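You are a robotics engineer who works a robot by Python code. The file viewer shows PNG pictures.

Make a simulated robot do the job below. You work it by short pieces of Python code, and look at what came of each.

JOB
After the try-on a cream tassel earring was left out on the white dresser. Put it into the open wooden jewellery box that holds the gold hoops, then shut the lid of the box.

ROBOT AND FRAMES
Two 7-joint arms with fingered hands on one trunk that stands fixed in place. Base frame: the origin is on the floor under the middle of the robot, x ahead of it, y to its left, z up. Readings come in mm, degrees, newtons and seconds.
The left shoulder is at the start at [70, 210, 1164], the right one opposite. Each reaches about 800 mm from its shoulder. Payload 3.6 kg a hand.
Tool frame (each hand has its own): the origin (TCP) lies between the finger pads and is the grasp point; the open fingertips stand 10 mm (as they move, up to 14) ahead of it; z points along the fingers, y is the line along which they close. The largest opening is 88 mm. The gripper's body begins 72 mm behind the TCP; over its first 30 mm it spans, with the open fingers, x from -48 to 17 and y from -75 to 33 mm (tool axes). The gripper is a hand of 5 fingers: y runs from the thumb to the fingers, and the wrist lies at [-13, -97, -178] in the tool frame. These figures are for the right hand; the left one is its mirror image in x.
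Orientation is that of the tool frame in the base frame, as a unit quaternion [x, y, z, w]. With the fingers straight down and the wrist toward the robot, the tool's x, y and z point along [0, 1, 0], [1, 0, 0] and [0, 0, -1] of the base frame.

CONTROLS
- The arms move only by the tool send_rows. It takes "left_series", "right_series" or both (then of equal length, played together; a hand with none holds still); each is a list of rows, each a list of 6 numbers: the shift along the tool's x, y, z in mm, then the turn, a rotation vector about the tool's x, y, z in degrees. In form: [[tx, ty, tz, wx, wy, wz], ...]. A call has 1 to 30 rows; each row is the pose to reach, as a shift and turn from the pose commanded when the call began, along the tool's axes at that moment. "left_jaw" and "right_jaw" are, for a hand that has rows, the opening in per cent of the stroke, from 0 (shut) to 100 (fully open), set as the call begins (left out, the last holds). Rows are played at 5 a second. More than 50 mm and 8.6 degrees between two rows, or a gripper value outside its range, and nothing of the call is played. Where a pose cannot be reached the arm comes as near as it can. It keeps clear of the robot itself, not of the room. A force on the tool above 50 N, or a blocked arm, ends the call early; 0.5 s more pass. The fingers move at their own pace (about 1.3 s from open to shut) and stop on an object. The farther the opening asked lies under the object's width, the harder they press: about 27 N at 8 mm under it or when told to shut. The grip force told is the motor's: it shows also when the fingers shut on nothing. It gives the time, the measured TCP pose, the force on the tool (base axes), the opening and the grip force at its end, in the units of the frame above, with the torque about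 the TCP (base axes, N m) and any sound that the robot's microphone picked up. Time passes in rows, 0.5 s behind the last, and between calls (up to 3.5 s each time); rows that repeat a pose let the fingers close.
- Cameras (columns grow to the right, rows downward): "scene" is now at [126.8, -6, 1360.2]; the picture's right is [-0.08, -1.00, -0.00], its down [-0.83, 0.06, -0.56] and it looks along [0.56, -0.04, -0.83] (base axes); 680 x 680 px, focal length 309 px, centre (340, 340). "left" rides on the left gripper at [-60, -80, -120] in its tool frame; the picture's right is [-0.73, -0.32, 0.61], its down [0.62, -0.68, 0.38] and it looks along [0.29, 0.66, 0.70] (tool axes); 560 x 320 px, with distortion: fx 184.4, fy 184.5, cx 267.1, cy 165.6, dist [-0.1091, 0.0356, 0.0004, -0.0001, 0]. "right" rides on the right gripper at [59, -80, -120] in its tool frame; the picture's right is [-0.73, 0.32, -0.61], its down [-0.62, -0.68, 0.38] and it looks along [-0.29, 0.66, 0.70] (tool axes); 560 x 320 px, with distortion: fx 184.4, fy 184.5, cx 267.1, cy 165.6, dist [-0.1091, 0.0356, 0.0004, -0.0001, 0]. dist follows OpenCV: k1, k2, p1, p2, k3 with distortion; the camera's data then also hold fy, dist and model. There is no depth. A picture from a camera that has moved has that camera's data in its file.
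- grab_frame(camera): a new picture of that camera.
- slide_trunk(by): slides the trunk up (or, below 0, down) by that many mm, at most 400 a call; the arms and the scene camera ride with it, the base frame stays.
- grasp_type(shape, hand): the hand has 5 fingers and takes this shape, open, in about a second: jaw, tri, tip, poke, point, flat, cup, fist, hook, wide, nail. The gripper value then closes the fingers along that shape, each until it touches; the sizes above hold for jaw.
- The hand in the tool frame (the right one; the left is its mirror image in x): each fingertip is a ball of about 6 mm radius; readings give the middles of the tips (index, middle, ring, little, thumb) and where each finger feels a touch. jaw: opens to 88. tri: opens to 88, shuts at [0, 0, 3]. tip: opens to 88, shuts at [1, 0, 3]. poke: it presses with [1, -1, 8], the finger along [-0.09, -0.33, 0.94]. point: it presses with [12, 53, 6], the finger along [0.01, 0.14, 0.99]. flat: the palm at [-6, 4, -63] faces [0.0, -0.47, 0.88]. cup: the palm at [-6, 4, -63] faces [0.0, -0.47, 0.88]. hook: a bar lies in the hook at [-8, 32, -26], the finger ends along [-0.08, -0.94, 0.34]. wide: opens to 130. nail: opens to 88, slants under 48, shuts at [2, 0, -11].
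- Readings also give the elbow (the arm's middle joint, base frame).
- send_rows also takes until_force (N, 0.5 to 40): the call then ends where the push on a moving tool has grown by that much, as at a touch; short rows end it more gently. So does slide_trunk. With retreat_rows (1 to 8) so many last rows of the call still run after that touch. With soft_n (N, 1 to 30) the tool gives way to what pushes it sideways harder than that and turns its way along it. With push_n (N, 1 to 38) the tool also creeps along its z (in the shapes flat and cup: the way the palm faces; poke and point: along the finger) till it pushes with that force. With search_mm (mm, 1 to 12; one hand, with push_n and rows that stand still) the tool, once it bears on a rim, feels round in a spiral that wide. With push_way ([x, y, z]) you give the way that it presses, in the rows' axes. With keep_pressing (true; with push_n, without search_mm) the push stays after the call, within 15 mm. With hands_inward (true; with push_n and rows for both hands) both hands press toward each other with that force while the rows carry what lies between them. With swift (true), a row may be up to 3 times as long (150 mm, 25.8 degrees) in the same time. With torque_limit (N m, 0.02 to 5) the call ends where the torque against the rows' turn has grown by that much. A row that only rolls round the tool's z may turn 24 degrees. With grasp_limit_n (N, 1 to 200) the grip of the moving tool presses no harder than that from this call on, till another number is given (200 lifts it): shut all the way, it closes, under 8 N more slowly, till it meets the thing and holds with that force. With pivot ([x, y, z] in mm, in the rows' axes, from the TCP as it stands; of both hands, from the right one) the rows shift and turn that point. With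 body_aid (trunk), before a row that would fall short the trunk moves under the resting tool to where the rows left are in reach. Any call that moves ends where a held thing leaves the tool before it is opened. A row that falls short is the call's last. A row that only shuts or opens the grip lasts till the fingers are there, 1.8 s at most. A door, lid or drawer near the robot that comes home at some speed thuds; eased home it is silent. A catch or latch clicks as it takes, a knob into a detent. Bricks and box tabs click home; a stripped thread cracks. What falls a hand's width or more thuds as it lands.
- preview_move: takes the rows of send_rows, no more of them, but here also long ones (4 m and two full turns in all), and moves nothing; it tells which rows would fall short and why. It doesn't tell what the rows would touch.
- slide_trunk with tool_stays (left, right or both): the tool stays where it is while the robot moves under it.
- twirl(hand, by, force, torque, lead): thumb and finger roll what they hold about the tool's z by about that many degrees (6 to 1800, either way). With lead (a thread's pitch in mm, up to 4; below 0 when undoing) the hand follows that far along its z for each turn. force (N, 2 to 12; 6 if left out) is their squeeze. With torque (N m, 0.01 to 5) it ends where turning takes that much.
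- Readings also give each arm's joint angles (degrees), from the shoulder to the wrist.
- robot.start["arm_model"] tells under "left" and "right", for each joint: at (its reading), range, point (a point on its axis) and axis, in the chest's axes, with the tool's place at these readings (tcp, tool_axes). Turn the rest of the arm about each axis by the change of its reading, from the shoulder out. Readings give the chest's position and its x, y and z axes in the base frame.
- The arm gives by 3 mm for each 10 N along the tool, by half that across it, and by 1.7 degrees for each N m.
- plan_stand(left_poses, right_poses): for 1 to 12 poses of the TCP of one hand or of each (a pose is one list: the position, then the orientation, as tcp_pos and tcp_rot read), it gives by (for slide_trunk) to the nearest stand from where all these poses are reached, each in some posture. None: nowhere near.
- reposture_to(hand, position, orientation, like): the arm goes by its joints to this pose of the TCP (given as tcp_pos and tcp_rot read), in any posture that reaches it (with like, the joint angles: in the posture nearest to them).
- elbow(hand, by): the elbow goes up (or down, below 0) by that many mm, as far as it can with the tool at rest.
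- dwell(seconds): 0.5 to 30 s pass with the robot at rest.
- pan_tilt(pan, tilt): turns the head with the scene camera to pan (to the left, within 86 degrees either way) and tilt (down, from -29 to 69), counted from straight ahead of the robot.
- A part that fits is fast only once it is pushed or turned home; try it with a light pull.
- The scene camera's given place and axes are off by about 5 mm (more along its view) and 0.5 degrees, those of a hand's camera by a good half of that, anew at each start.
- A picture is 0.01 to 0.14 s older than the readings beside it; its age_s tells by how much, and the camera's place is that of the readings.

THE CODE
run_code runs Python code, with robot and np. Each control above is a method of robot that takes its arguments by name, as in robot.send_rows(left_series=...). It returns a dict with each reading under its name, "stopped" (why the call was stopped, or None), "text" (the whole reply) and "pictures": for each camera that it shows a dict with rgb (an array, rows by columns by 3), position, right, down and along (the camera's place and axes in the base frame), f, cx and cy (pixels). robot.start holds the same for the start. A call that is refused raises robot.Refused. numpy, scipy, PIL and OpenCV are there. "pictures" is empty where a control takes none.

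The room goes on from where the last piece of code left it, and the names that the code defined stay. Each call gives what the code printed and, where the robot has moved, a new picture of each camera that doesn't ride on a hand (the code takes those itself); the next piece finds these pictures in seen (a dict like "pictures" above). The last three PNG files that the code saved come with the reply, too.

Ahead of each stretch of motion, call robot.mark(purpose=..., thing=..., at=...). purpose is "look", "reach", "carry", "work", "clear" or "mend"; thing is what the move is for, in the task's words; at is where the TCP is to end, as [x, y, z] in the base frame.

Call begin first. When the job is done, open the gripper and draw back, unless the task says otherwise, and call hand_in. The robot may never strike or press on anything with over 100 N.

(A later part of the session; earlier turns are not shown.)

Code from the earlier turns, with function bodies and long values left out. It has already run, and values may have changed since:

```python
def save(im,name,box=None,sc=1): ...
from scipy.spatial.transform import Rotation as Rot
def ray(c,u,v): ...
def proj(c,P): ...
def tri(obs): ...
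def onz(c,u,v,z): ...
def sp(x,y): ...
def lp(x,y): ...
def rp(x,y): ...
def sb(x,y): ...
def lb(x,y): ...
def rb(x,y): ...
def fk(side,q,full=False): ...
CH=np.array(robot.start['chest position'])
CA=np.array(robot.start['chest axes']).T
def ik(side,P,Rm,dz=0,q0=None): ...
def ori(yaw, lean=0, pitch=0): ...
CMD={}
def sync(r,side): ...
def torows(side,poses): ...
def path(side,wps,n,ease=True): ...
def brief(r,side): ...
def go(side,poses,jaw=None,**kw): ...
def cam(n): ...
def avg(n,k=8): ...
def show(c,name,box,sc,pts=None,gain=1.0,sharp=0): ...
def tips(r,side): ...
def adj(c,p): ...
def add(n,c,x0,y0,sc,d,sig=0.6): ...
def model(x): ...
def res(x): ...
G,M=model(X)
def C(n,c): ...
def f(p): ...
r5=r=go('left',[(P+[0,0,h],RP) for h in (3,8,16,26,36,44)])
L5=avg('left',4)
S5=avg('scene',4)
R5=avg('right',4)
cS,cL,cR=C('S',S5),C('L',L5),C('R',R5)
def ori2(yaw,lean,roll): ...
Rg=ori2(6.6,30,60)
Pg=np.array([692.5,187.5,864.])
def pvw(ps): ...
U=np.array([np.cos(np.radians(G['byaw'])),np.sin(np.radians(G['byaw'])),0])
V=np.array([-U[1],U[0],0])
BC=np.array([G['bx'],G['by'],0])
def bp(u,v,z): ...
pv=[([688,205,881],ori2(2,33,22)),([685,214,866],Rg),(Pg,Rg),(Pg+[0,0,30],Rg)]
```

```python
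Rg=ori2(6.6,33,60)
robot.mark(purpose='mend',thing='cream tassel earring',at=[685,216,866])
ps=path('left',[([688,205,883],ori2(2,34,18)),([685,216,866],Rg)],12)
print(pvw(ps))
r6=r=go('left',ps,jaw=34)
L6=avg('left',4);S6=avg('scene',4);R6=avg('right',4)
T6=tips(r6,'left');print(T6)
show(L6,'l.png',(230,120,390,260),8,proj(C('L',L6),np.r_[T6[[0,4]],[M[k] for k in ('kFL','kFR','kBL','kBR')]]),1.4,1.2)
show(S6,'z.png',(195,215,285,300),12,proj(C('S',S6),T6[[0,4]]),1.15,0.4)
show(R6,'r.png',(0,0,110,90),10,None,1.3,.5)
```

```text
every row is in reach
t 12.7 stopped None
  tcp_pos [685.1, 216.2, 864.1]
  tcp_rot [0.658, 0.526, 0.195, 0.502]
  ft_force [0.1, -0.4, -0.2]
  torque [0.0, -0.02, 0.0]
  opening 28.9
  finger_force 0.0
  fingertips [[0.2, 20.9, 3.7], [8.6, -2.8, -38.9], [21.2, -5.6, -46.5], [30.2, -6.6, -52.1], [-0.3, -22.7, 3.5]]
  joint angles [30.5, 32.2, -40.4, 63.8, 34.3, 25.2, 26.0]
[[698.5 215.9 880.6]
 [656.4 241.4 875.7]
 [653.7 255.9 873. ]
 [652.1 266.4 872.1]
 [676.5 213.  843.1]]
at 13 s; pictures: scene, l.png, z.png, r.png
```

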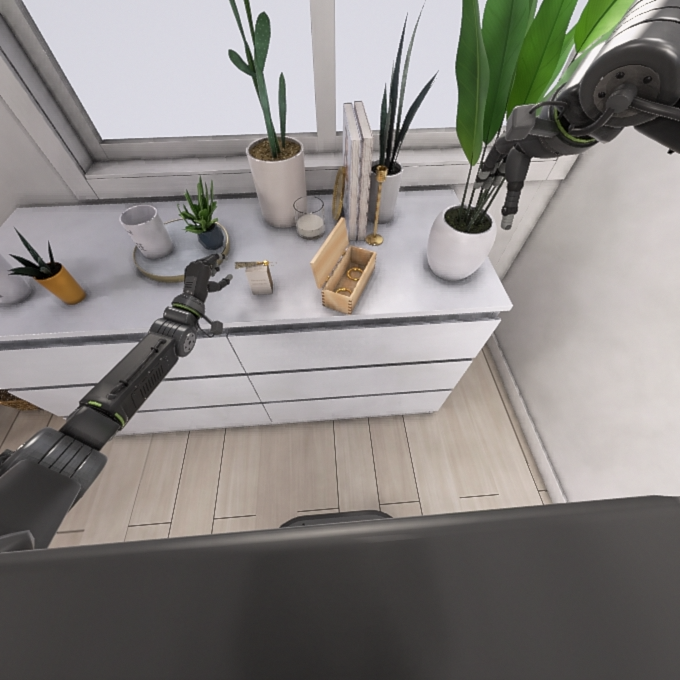

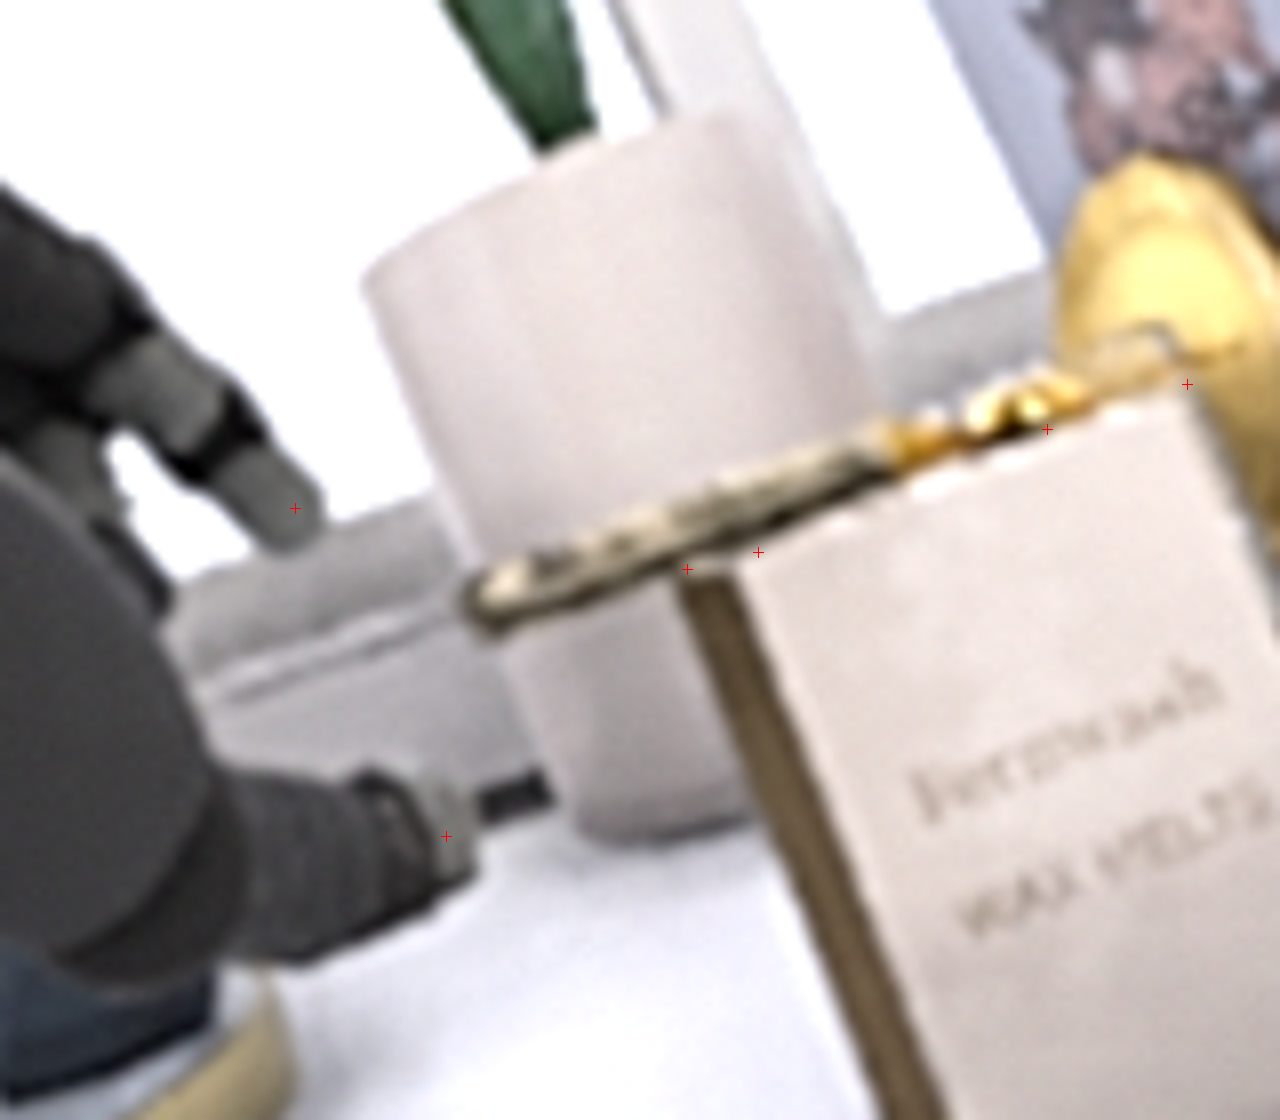

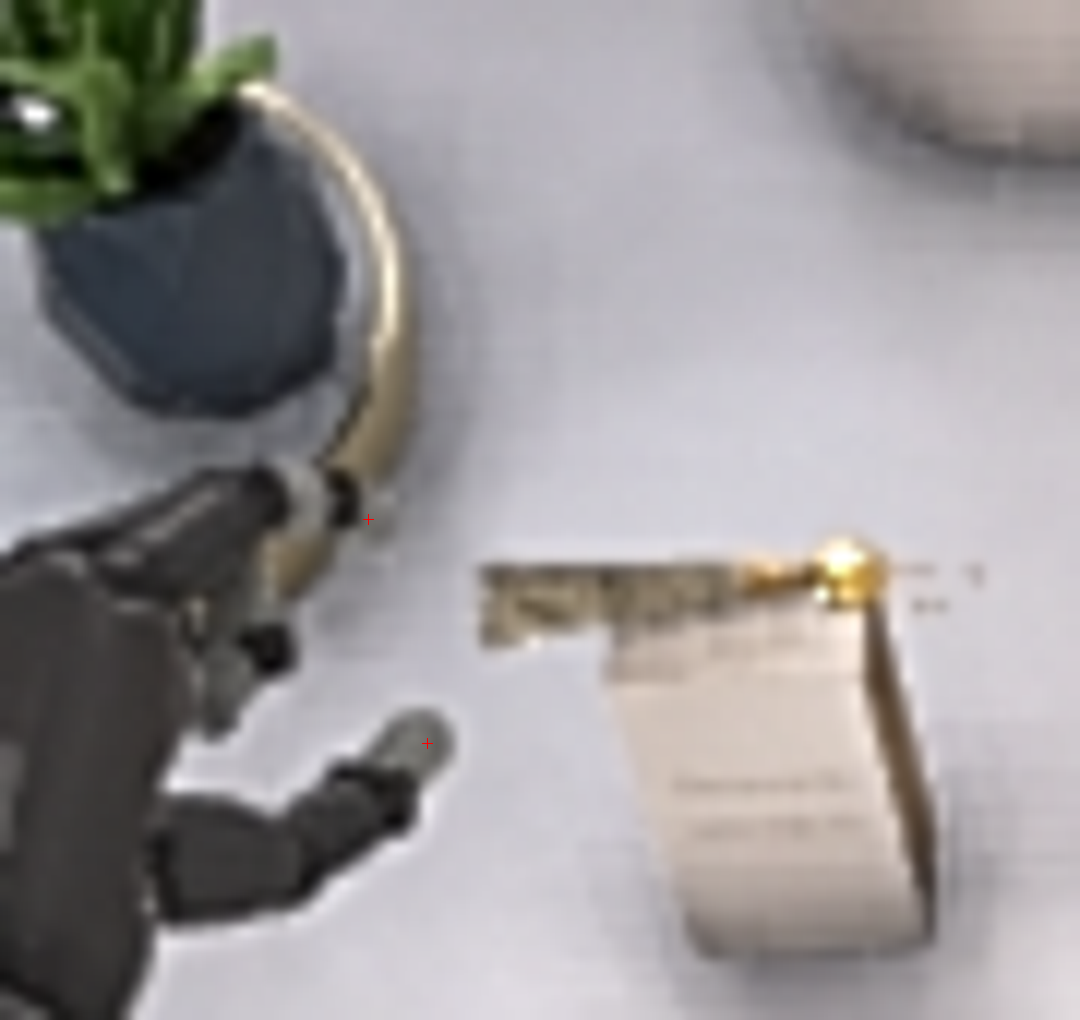

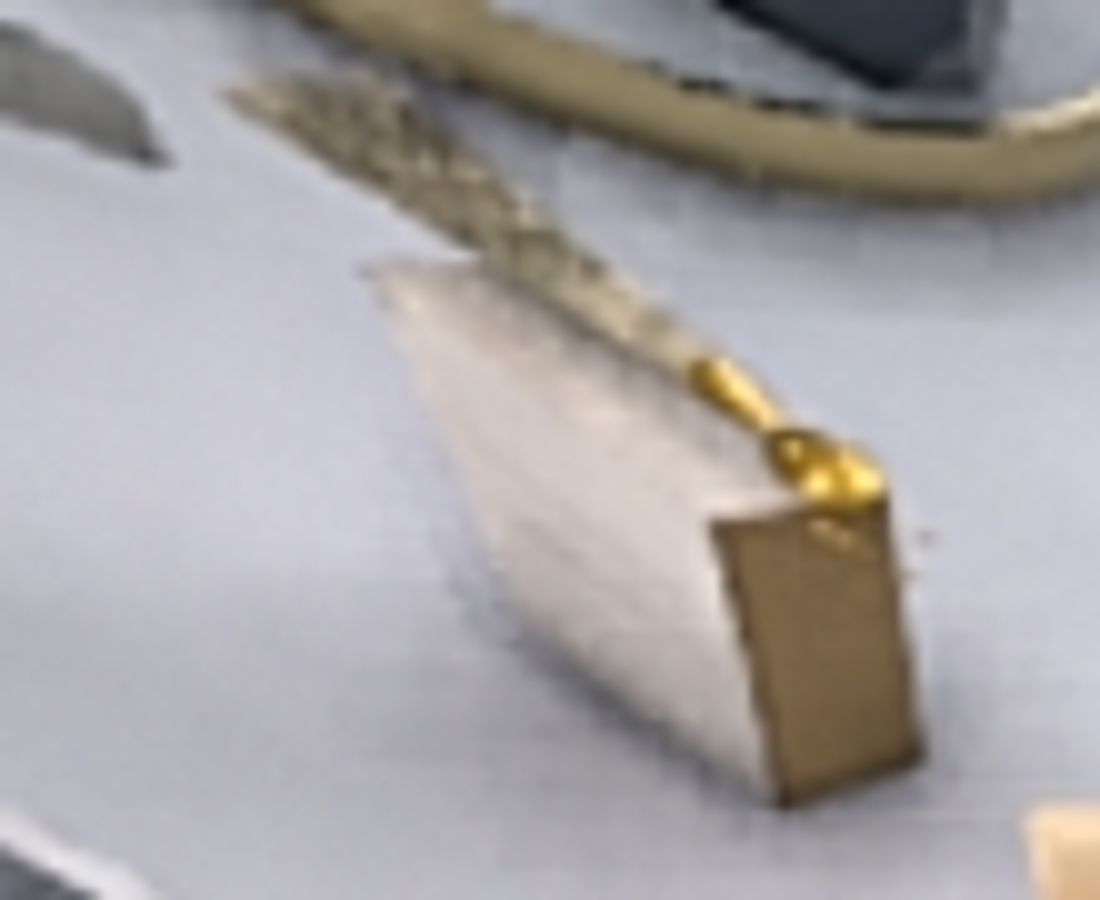

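```python
cS,cL,cR=C('S',S6),C('L',L6),C('R',R6)
nr=tri([(cS,195+482/12,215+647/12),(cR,22.2,9.5)]);fr=tri([(cS,195+482/12,215+567/12),(cR,40.0,7.2)]);print(nr,fr)
for z in (861,862,863):print(z,onz(cS,195+482/12,215+647/12,z),onz(cS,195+482/12,215+567/12,z),onz(cR,22.2,9.5,z),onz(cR,40,7.2,z))
def onx(c,u,v,x):
    o,d=ray(c,u,v);return o+d*(x-o[0])/d[0]
print('L: end',onx(cL,230+470/8,120+605/8,690),'top',onx(cL,230+600/8,120+532/8,693),'bot',onx(cL,230+620/8,120+590/8,693),'kFL',onx(cL,230+738/8,120+565/8,674.2),'kFR',onx(cL,230+1185/8,120+388/8,674),'idx',onx(cL,230+280/8,120+510/8,698.5))
```

```text
(array([682.5, 197.9, 862. ]), [[-0.1, -0.2], [0.1, 0.3]]) (array([707.7, 201.6, 862.3]), [[-0.5, -0.9], [0.2, 1.5]])
861 [683.1 198.1 861. ] [706.1 200.7 861. ] [683.7 199.5 861. ] [711.1 205.5 861. ]
862 [682.  197.7 862. ] [704.9 200.3 862. ] [683.  198.4 862. ] [710.4 204.4 862. ]
863 [680.9 197.3 863. ] [703.7 199.8 863. ] [682.3 197.4 863. ] [709.6 203.3 863. ]
L: end [690.  201.7 863.3] top [693.  184.8 865.8] bot [693.  185.2 859. ] kFL [674.2 176.7 857.6] kFR [674.  126.1 857.7] idx [698.5 217.7 881.1]
at 13 s; pictures: none, as the robot has not moved
```

```python
MID=np.array([-1,1.0,3.2])
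tgt=np.array([694.5,186.5,862.8]);Pg=tgt-Rg@MID;print(Pg)
robot.mark(purpose='reach',thing='cream tassel earring',at=[round(float(x)) for x in Pg])
r7=r=go('left',path('left',[(Pg+[0,0,1.0],Rg)],6))
L7=avg('left',4);S7=avg('scene',4);R7=avg('right',4)
T7=tips(r7,'left');print(T7,T7[[0,4]].mean(0))
cS,cL,cR=C('S',S7),C('L',L7),C('R',R7)
pp=np.r_[T7[[0,4]],[tgt]]
show(L7,'l.png',(220,120,380,260),8,proj(cL,np.r_[pp,[M[k] for k in ('kFL','kFR','kBL','kBR')]]),1.4,1.2)
show(S7,'z.png',(195,215,285,300),12,proj(cS,pp),1.15,0.4)
show(R7,'r.png',(0,0,110,90),10,proj(cR,pp),1.3,.5)
```

```text
[691.9 188.8 863. ]
t 14.3 stopped None
  tcp_pos [690.5, 189.7, 862.6]
  tcp_rot [0.658, 0.525, 0.194, 0.503]
  ft_force [0.0, 0.8, 0.5]
  torque [-0.01, 0.05, -0.01]
  opening 28.9
  finger_force 0.0
  fingertips [[0.2, 20.9, 3.7], [8.6, -2.8, -38.9], [21.2, -5.6, -46.5], [30.2, -6.6, -52.1], [-0.3, -22.7, 3.5]]
  joint angles [31.1, 28.2, -39.5, 62.6, 33.8, 23.9, 23.2]
[[703.8 189.4 879.1]
 [661.8 215.  874.1]
 [659.2 229.5 871.4]
 [657.6 240.  870.4]
 [681.9 186.5 841.6]] [692.9 188.  860.3]
at 14 s; pictures: scene, l.png, z.png, r.png
```

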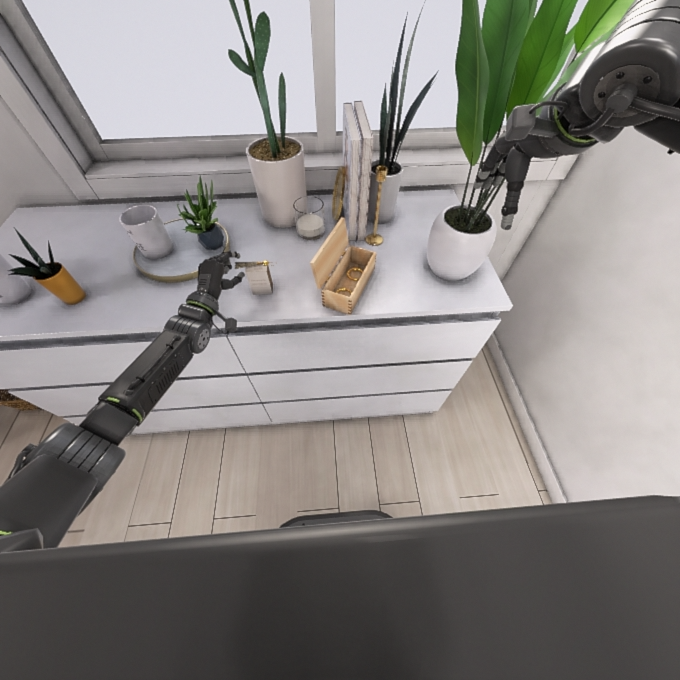

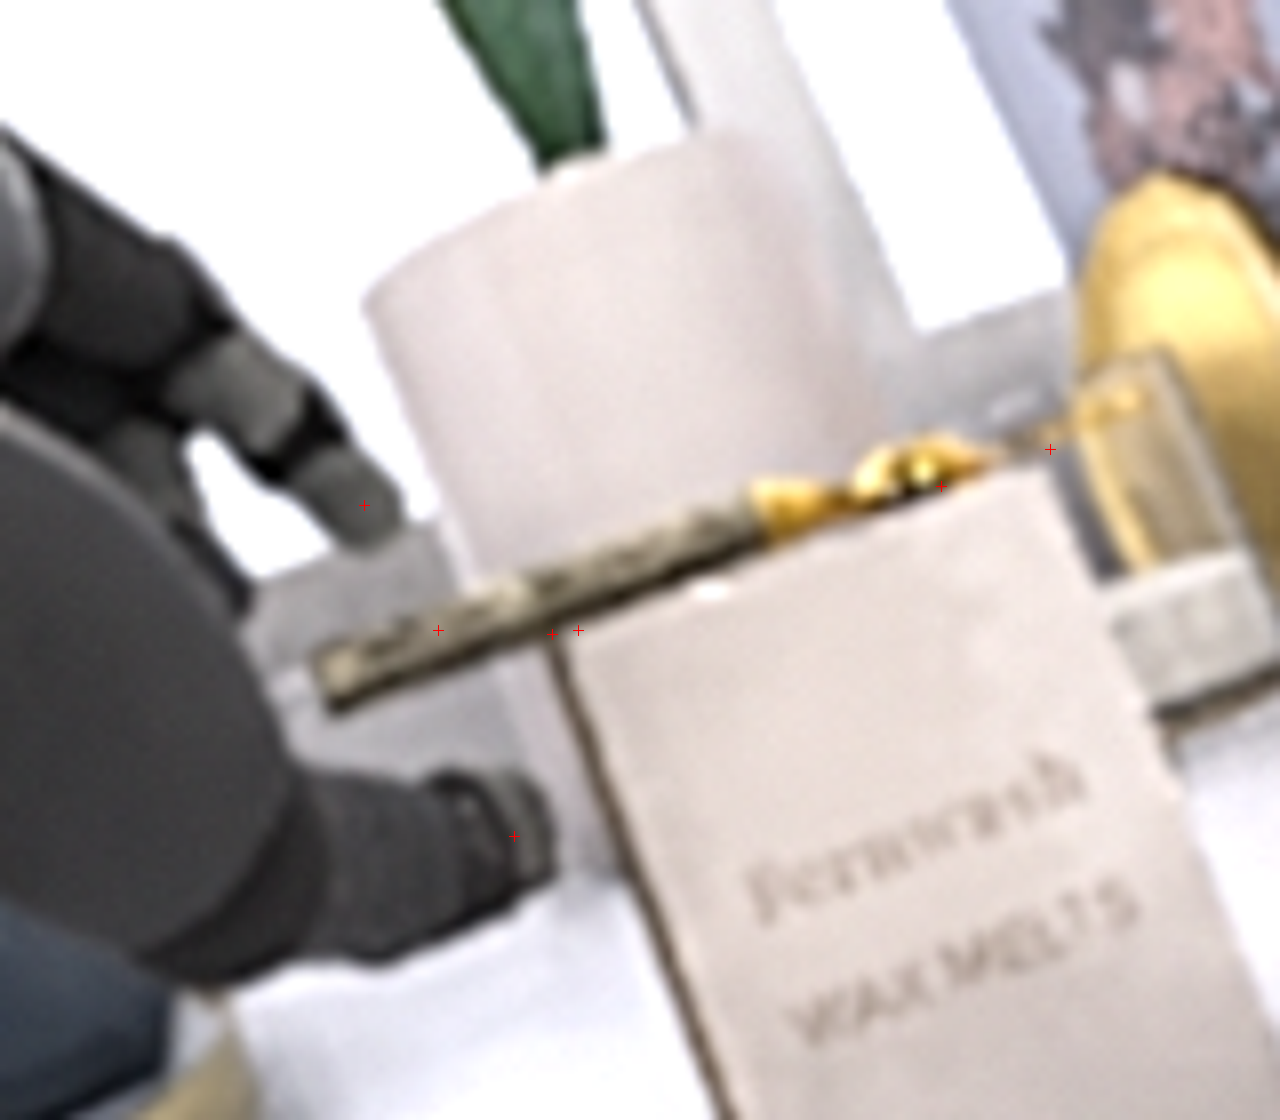

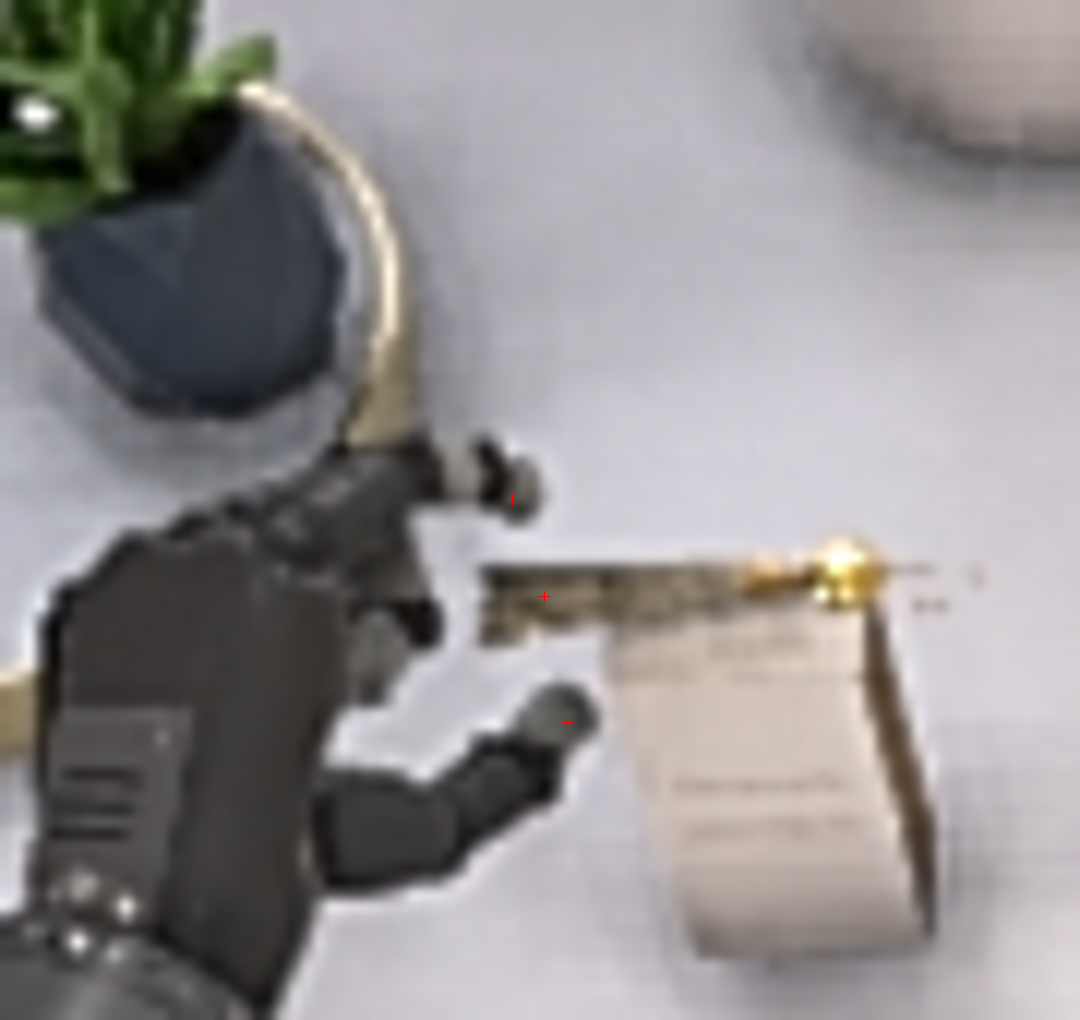

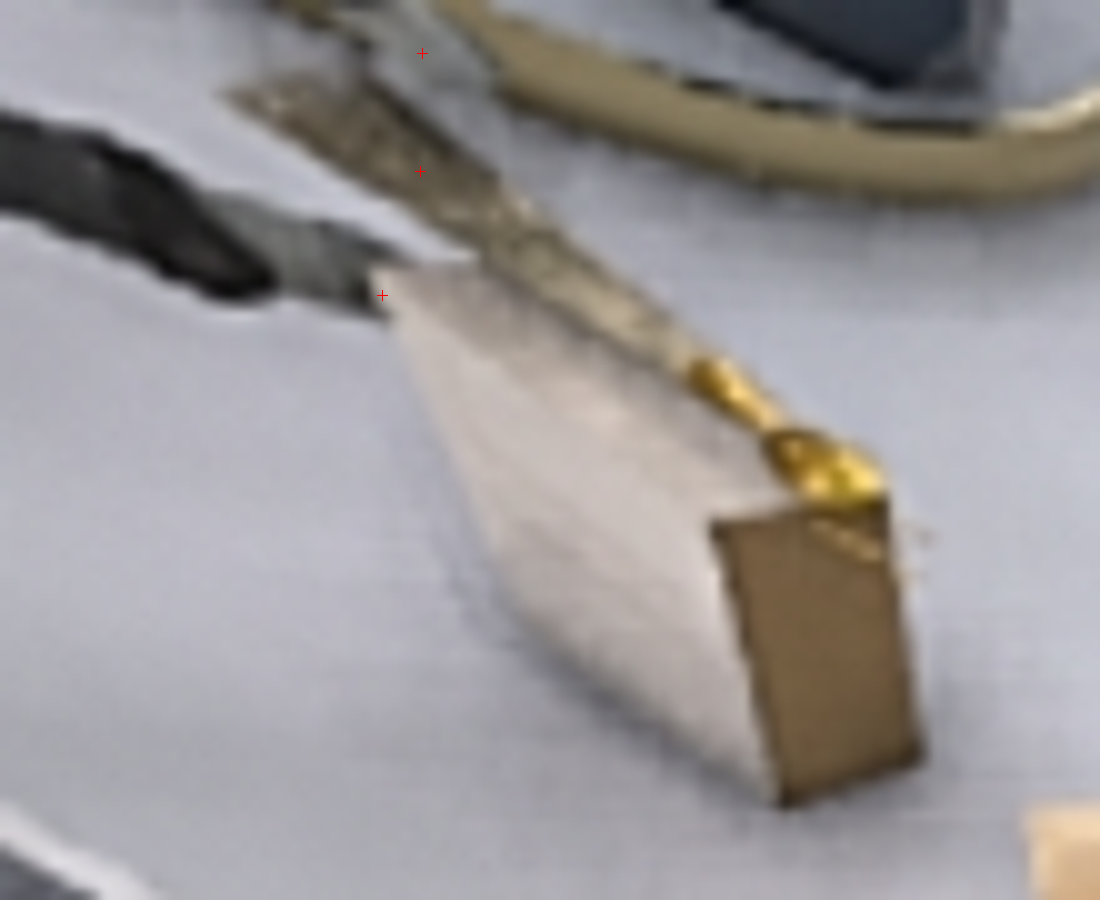

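```python
P=CMD['left'][0]+[1.3,-0.5,3.0]
r8=r=go('left',[(P,Rg)]*5,jaw=0,grasp_limit_n=6)
L8=avg('left',3);S8=avg('scene',3);R8=avg('right',3)
T8=tips(r8,'left');print(T8,T8[[0,4]].mean(0))
show(L8,'l.png',(220,120,380,260),8,None,1.4,1.2)
show(S8,'z.png',(195,215,285,300),12,None,1.15,0.4)
show(R8,'r.png',(0,0,110,90),10,None,1.3,.5)
```

```text
t 15.9 stopped None
  tcp_pos [692.0, 187.8, 866.1]
  tcp_rot [0.658, 0.525, 0.194, 0.503]
  ft_force [0.4, 0.0, 0.5]
  torque [0.03, 0.0, 0.02]
  opening 1.6
  finger_force 6.3
  fingertips [[-0.8, 5.1, 4.0], [8.7, -2.7, -43.0], [21.0, -5.8, -49.4], [29.4, -7.0, -54.2], [0.6, -9.5, 1.6]]
  joint angles [31.3, 28.2, -39.4, 62.9, 33.9, 23.4, 23.2]
  left_touch [[-0.5, 1.3, 4.2], None, None, None, [0.8, -3.4, 1.8]]
[[697.4 185.6 869.1]
 [660.2 215.1 879.4]
 [658.2 228.7 876. ]
 [657.  238.3 874.7]
 [688.8 187.  857. ]] [693.1 186.3 863.1]
at 16 s; pictures: scene, l.png, z.png, r.png
```

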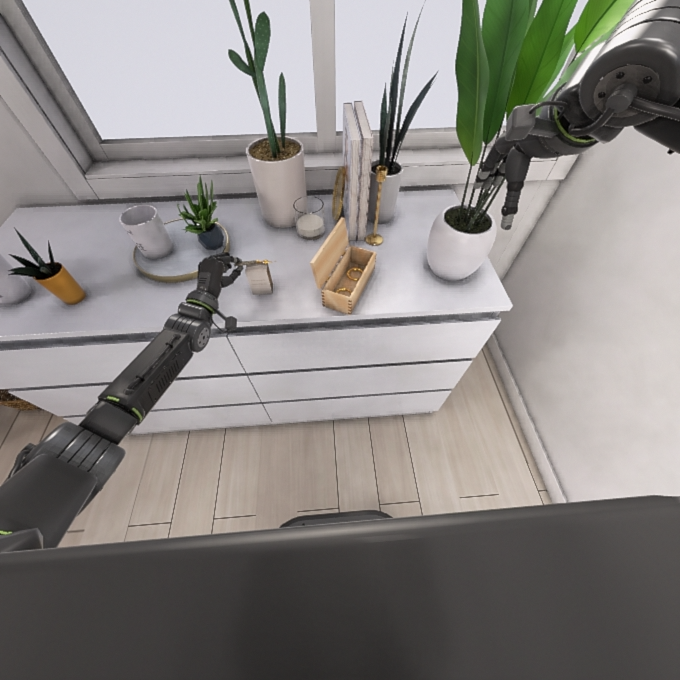

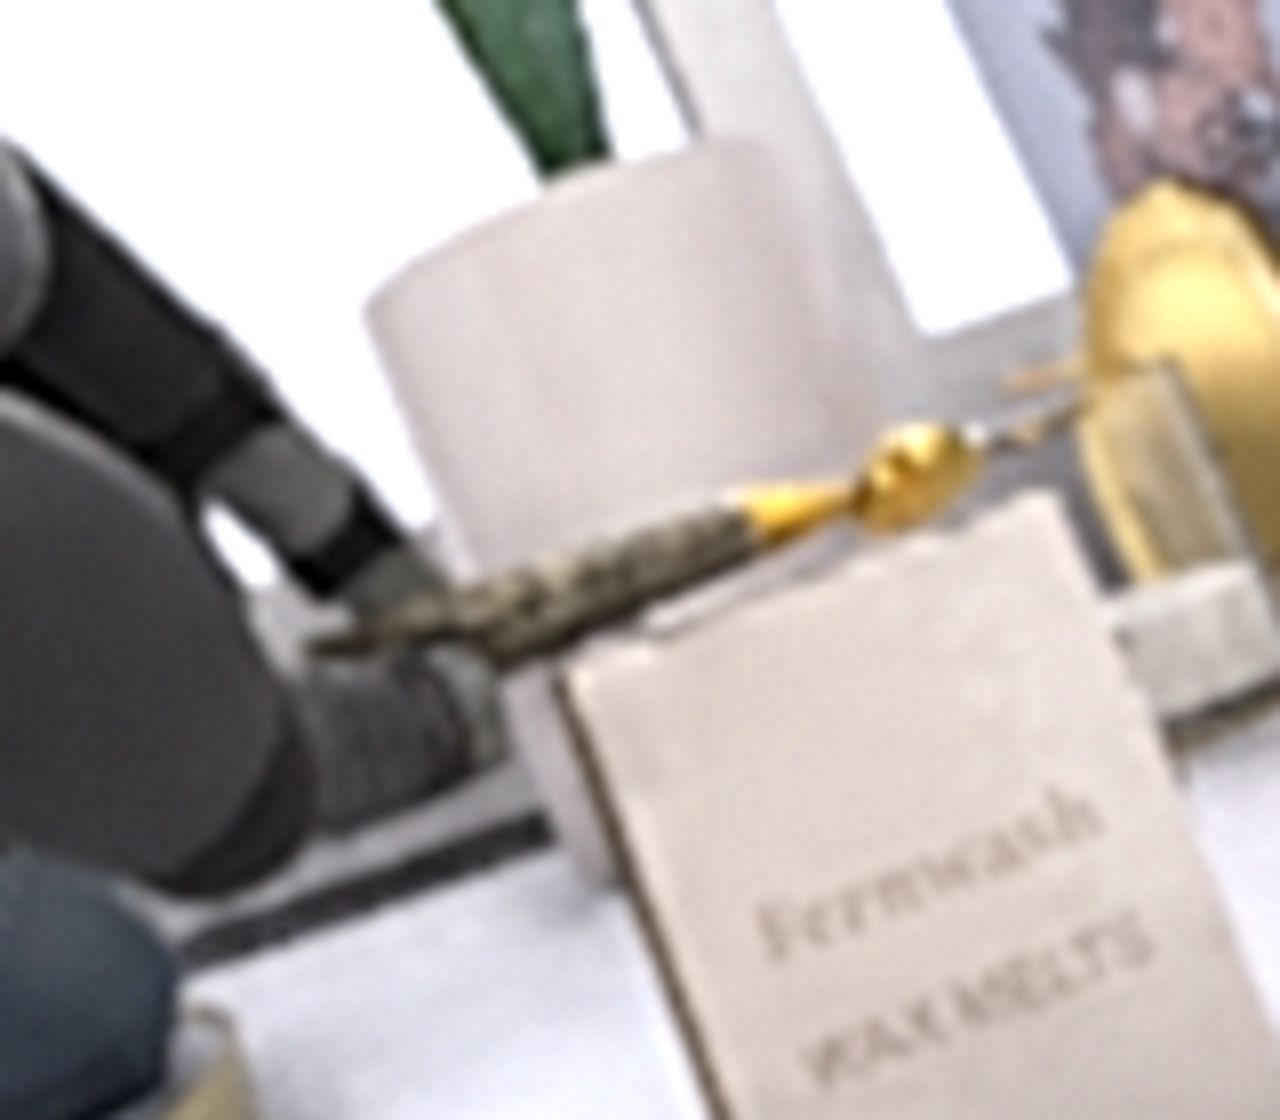

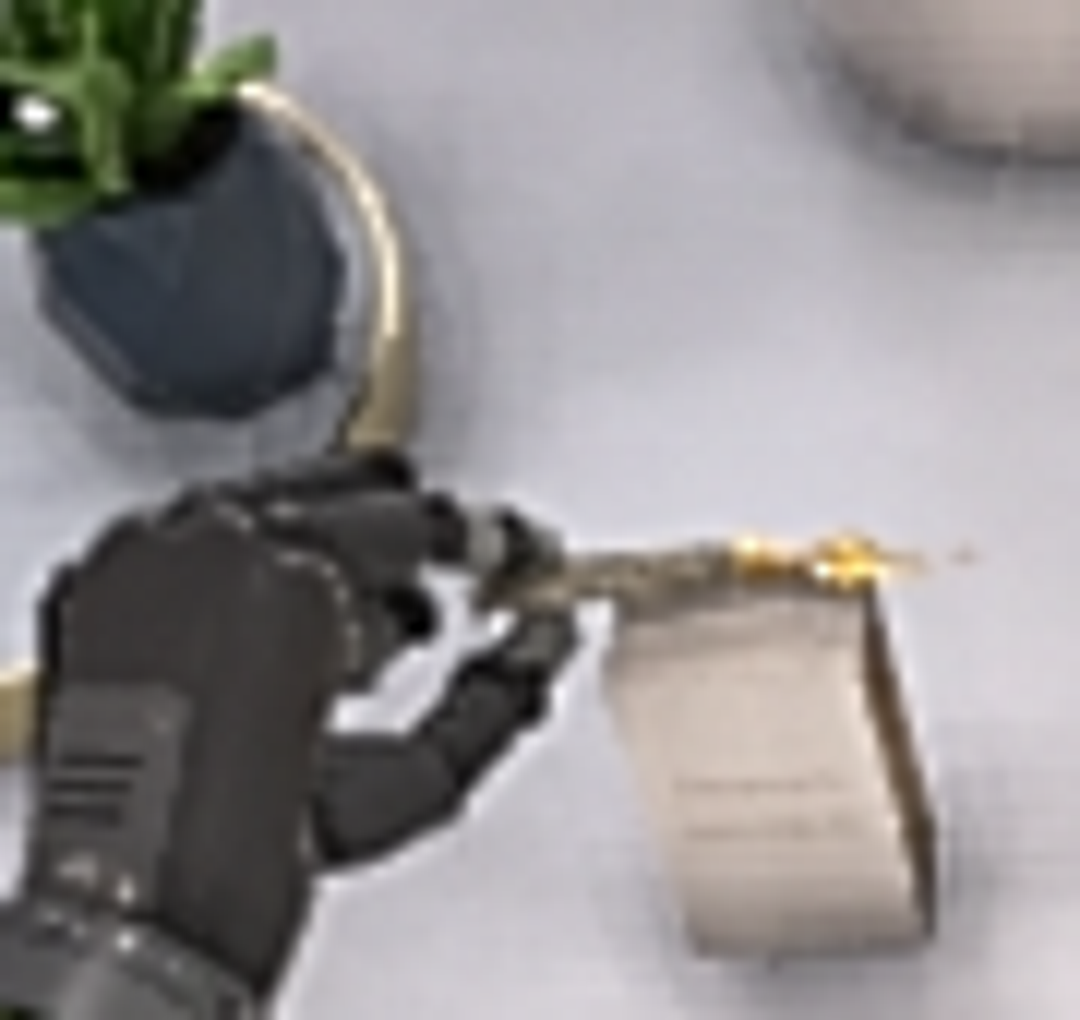

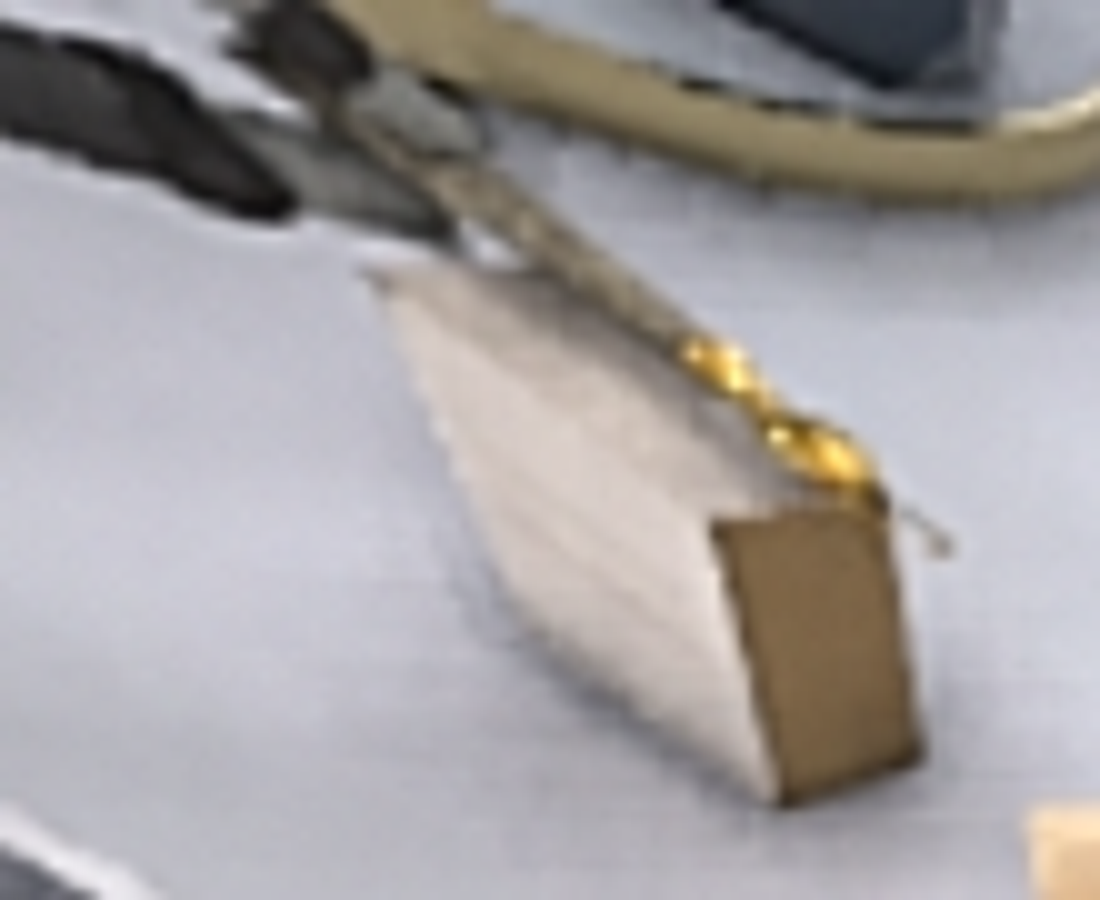

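```python
robot.mark(purpose='carry',thing='cream tassel earring',at=[692,188,897])
P=CMD['left'][0]
r9=r=go('left',[(P+[0,0,h],Rg) for h in (3,8,16,24,30)])
L9=avg('left',3);S9=avg('scene',3);R9=avg('right',3)
show(L9,'l.png',(220,120,380,260),8,None,1.4,1.2)
show(S9,'z.png',(195,215,285,300),12,None,1.15,0.4)
show(R9,'r.png',(0,0,110,90),10,None,1.3,.5)
```

```text
t 17.4 stopped None
  tcp_pos [692.7, 188.2, 895.5]
  tcp_rot [0.658, 0.525, 0.194, 0.503]
  ft_force [0.4, -0.6, 0.2]
  torque [-0.02, 0.03, 0.02]
  opening 1.5
  finger_force 6.0
  fingertips [[-0.8, 5.1, 4.0], [8.1, -2.1, -49.4], [21.8, -4.0, -53.3], [30.6, -5.4, -58.4], [0.1, -7.9, 2.4]]
  joint angles [30.2, 29.7, -36.0, 69.9, 34.9, 17.3, 21.4]
  left_touch [[-1.1, 1.5, 4.2], None, None, None, [-0.9, -4.0, 3.4]]
at 17 s; pictures: scene, l.png, z.png, r.png
```

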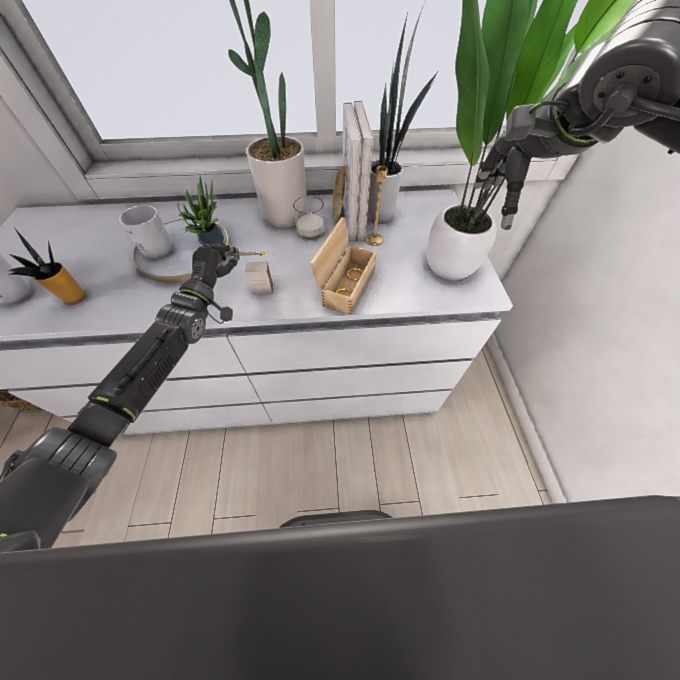

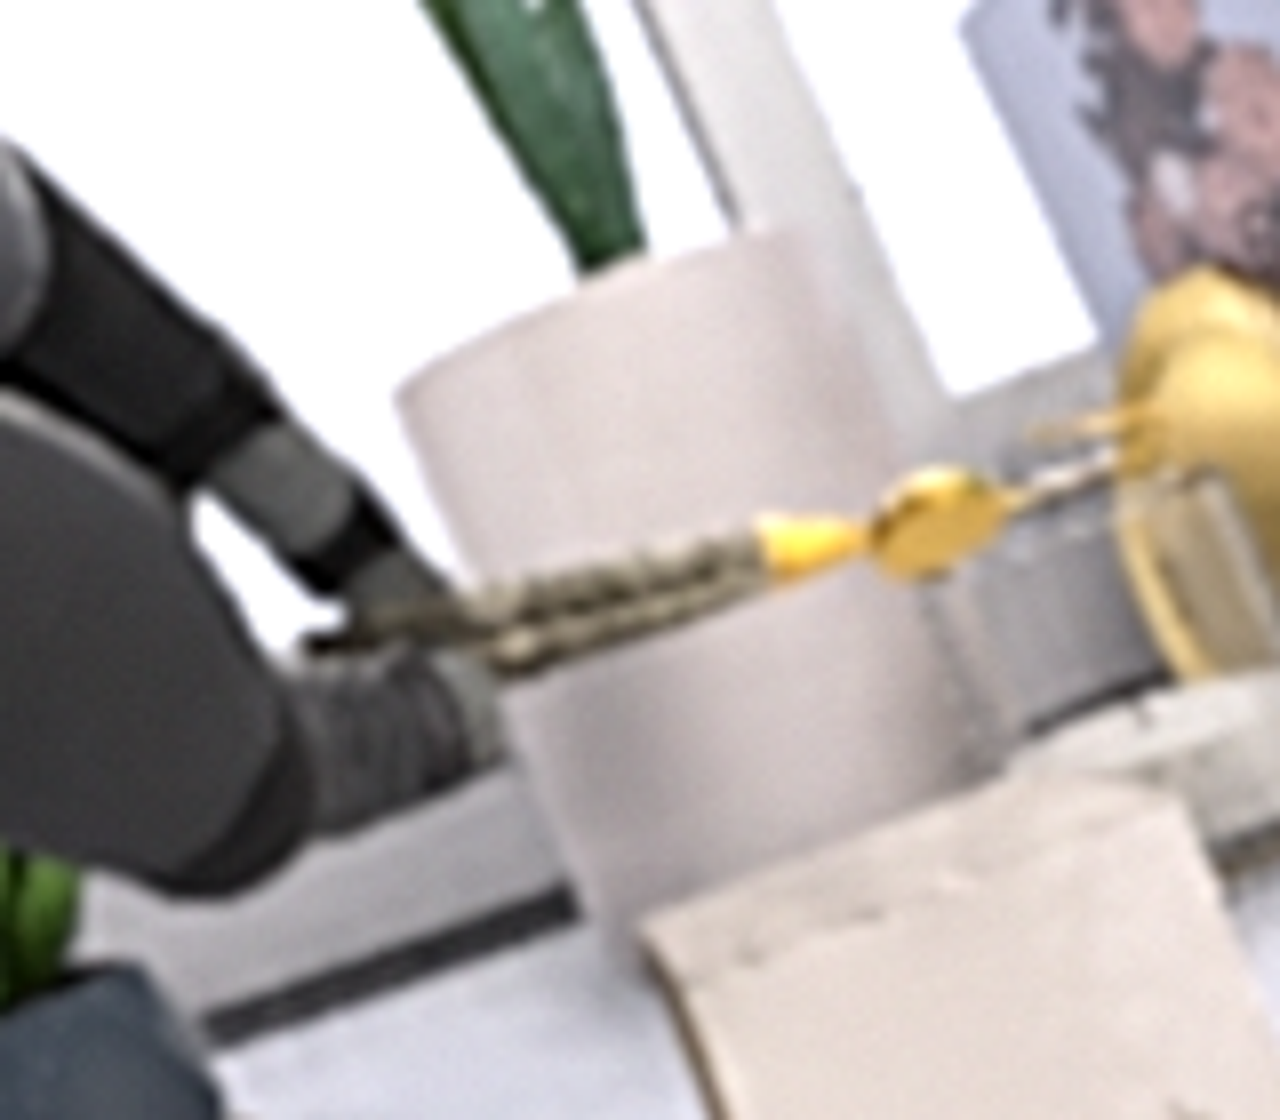

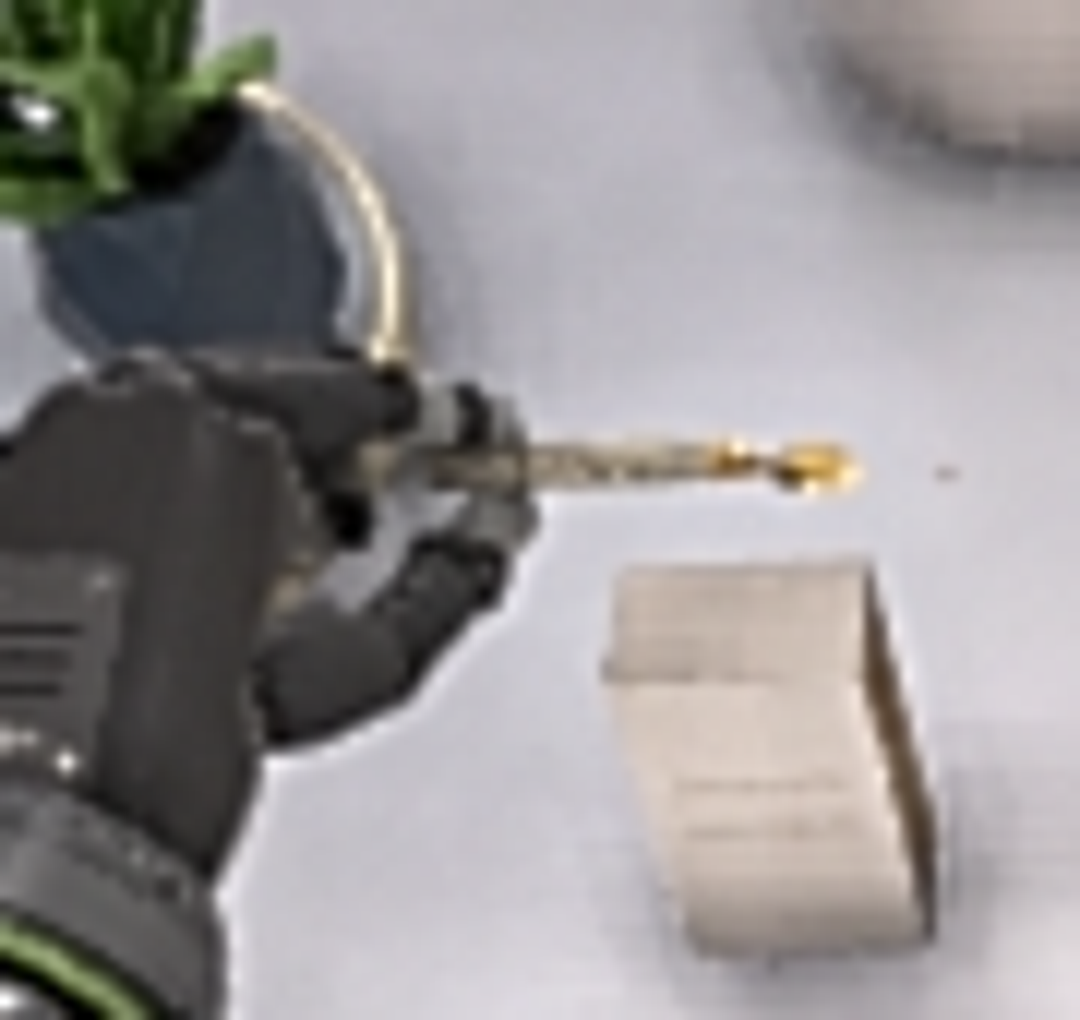

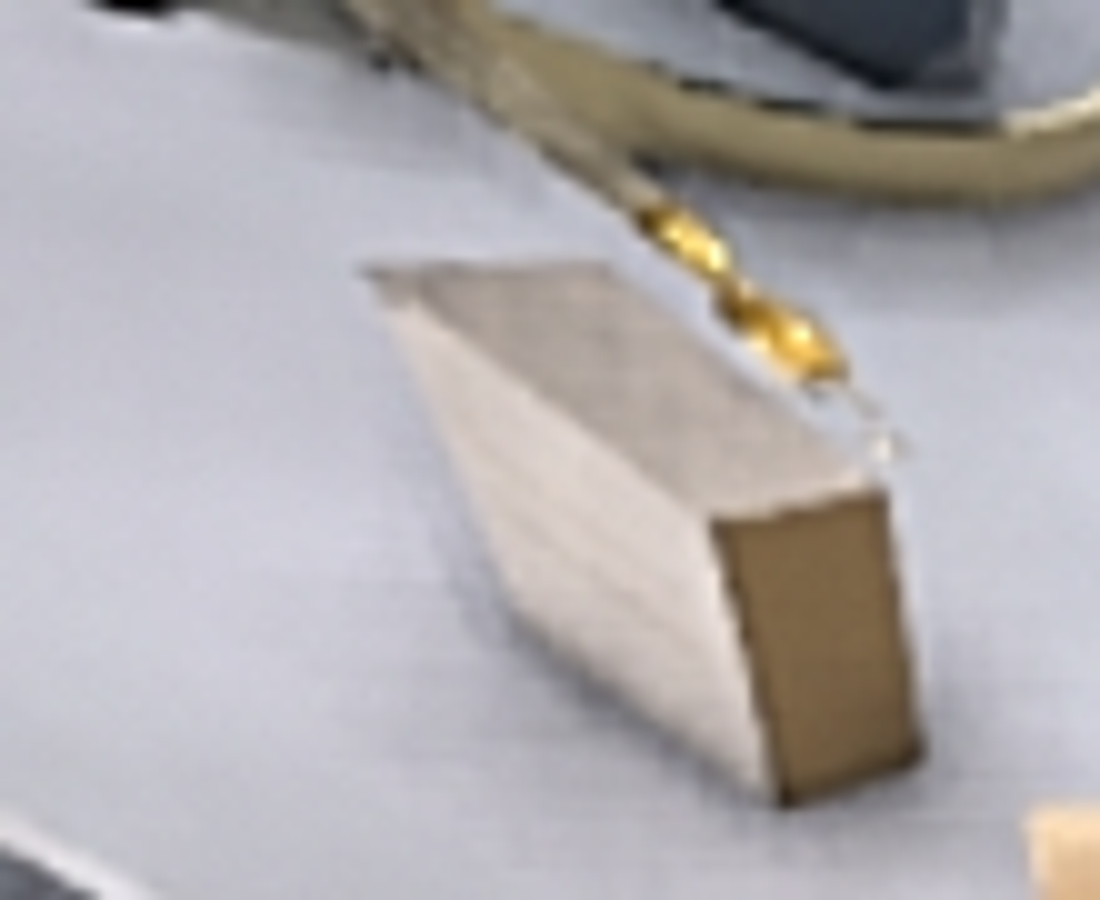

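```python
def intool(r,P,side='left'):
    return Rot.from_quat(r[side+'_tcp_rot']).as_matrix().T@(np.array(P)-r[side+'_tcp_pos'])
b8=tri([(C('L',L8),220+918/8,120+475/8),(C('S',S8),195+848/12,215+560/12),(C('R',R8),82,45.2)])
b9=tri([(C('L',L9),220+938/8,120+522/8),(C('S',S9),195+818/12,215+467/12),(C('R',R9),78.5,33.8)])
print(b8,intool(r8,b8[0]));print(b9,intool(r9,b9[0]))
def tryp(wps,n):
    ps=path('left',wps,n)
    try: return pvw(ps)[:170]
    except Exception as e: return 'ERR '+str(e)
for z in (965,):
  for name,wps in dict(
    a=[([690,170,945],ori2(12,30,25)),([680,70,z],ori2(30,28,0)),(bp(-25,-3,z-15),ori2(45,35,0)),(bp(-22,-2,875),ori2(52,33,0)),(bp(-22,0,815),ori2(58,30,0))],
    b=[([690,170,945],ori2(12,33,45)),([680,70,z],ori2(25,33,20)),(bp(-25,-3,z-15),ori2(40,35,5)),(bp(-22,-2,875),ori2(50,35,0)),(bp(-22,0,815),ori2(55,33,0))],
    c=[([690,170,945],ori2(12,33,25)),([680,70,z],ori2(25,35,0)),(bp(-25,-3,z-15),ori2(40,40,0)),(bp(-22,-2,875),ori2(48,38,0)),(bp(-22,0,815),ori2(52,35,0))],
    ).items(): print(z,name,tryp(wps,28))
```

```text
(array([698.9, 129.2, 864.4]), [[1.8, 0.0], [-0.7, -0.1], [0.3, -0.1]]) [-48.9  -1.5  33. ]
(array([696.9, 129. , 888.7]), [[0.7, -0.1], [-0.3, 0.0], [0.3, 0.1]]) [-49.   -7.3  33.3]
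965 a every row is in reach
965 b every row is in reach
965 c every row is in reach
at 17 s; pictures: scene
```

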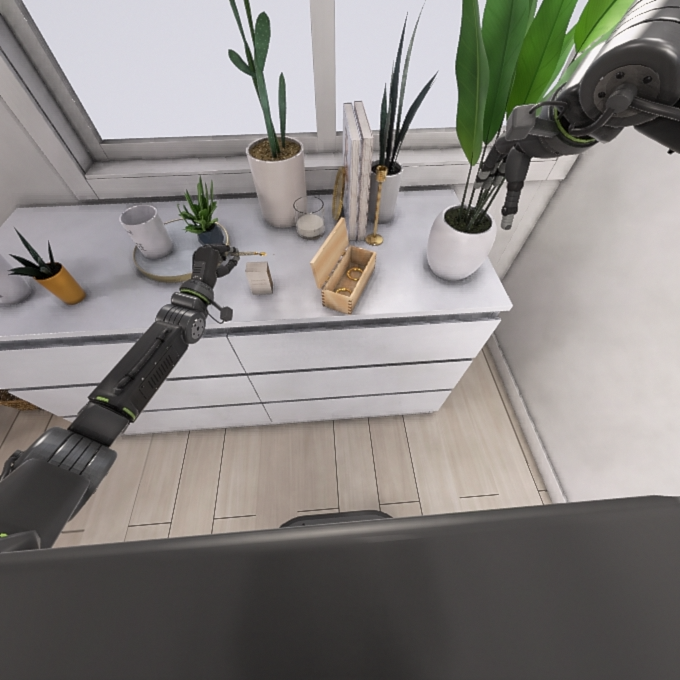

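```python
cS,cL=C('S',S5),C('L',L5)
def Ltool(c,r,u,v):
    o,d=ray(c,u,v);Rm=Rot.from_quat(r['left_tcp_rot']).as_matrix();return Rm.T@(o-r['left_tcp_pos']),Rm.T@d
def tri_tool(obs):
    A=np.zeros((3,3));b=np.zeros(3);rs=[]
    for c,r,u,v in obs:
        o,d=Ltool(c,r,u,v);Mx=np.eye(3)-np.outer(d,d);A+=Mx;b+=Mx@o;rs.append((o,Mx))
    P=np.linalg.solve(A,b);return P,[round(float(np.linalg.norm(m@(P-o))),1) for o,m in rs]
c9=C('S',S9)
for n,(l,s5,s9) in dict(iDIP=((258,432),(515,462),(470,415)),iPIP=((135,325),(443,372),(395,390)),tIP=((320,625),(462,555),(458,565)),tMCP=((140,700),(335,495),(370,675)),midDIP=(None,(405,450),(345,515))).items():
    o=[(cS,r5,195+s5[0]/12,215+s5[1]/12),(c9,r9,195+s9[0]/12,215+s9[1]/12)]
    if l:o.append((cL,r5,230+l[0]/8,130+l[1]/8))
    print(n,tri_tool(o))
```

```text
iDIP (array([-4.3, 12.3, -9.4]), [0.3, 2.6, 2.4])
iPIP (array([ -4.9,  19.7, -27.2]), [1.1, 2.5, 2.1])
tIP (array([ -1.3, -14. , -14.8]), [1.6, 0.2, 1.8])
tMCP (array([ -2.4, -26.7, -43.8]), [1.0, 0.7, 0.5])
midDIP (array([  2.2,  -0. , -31.8]), [3.0, 3.0])
at 17 s; pictures: none, as the robot has not moved
```

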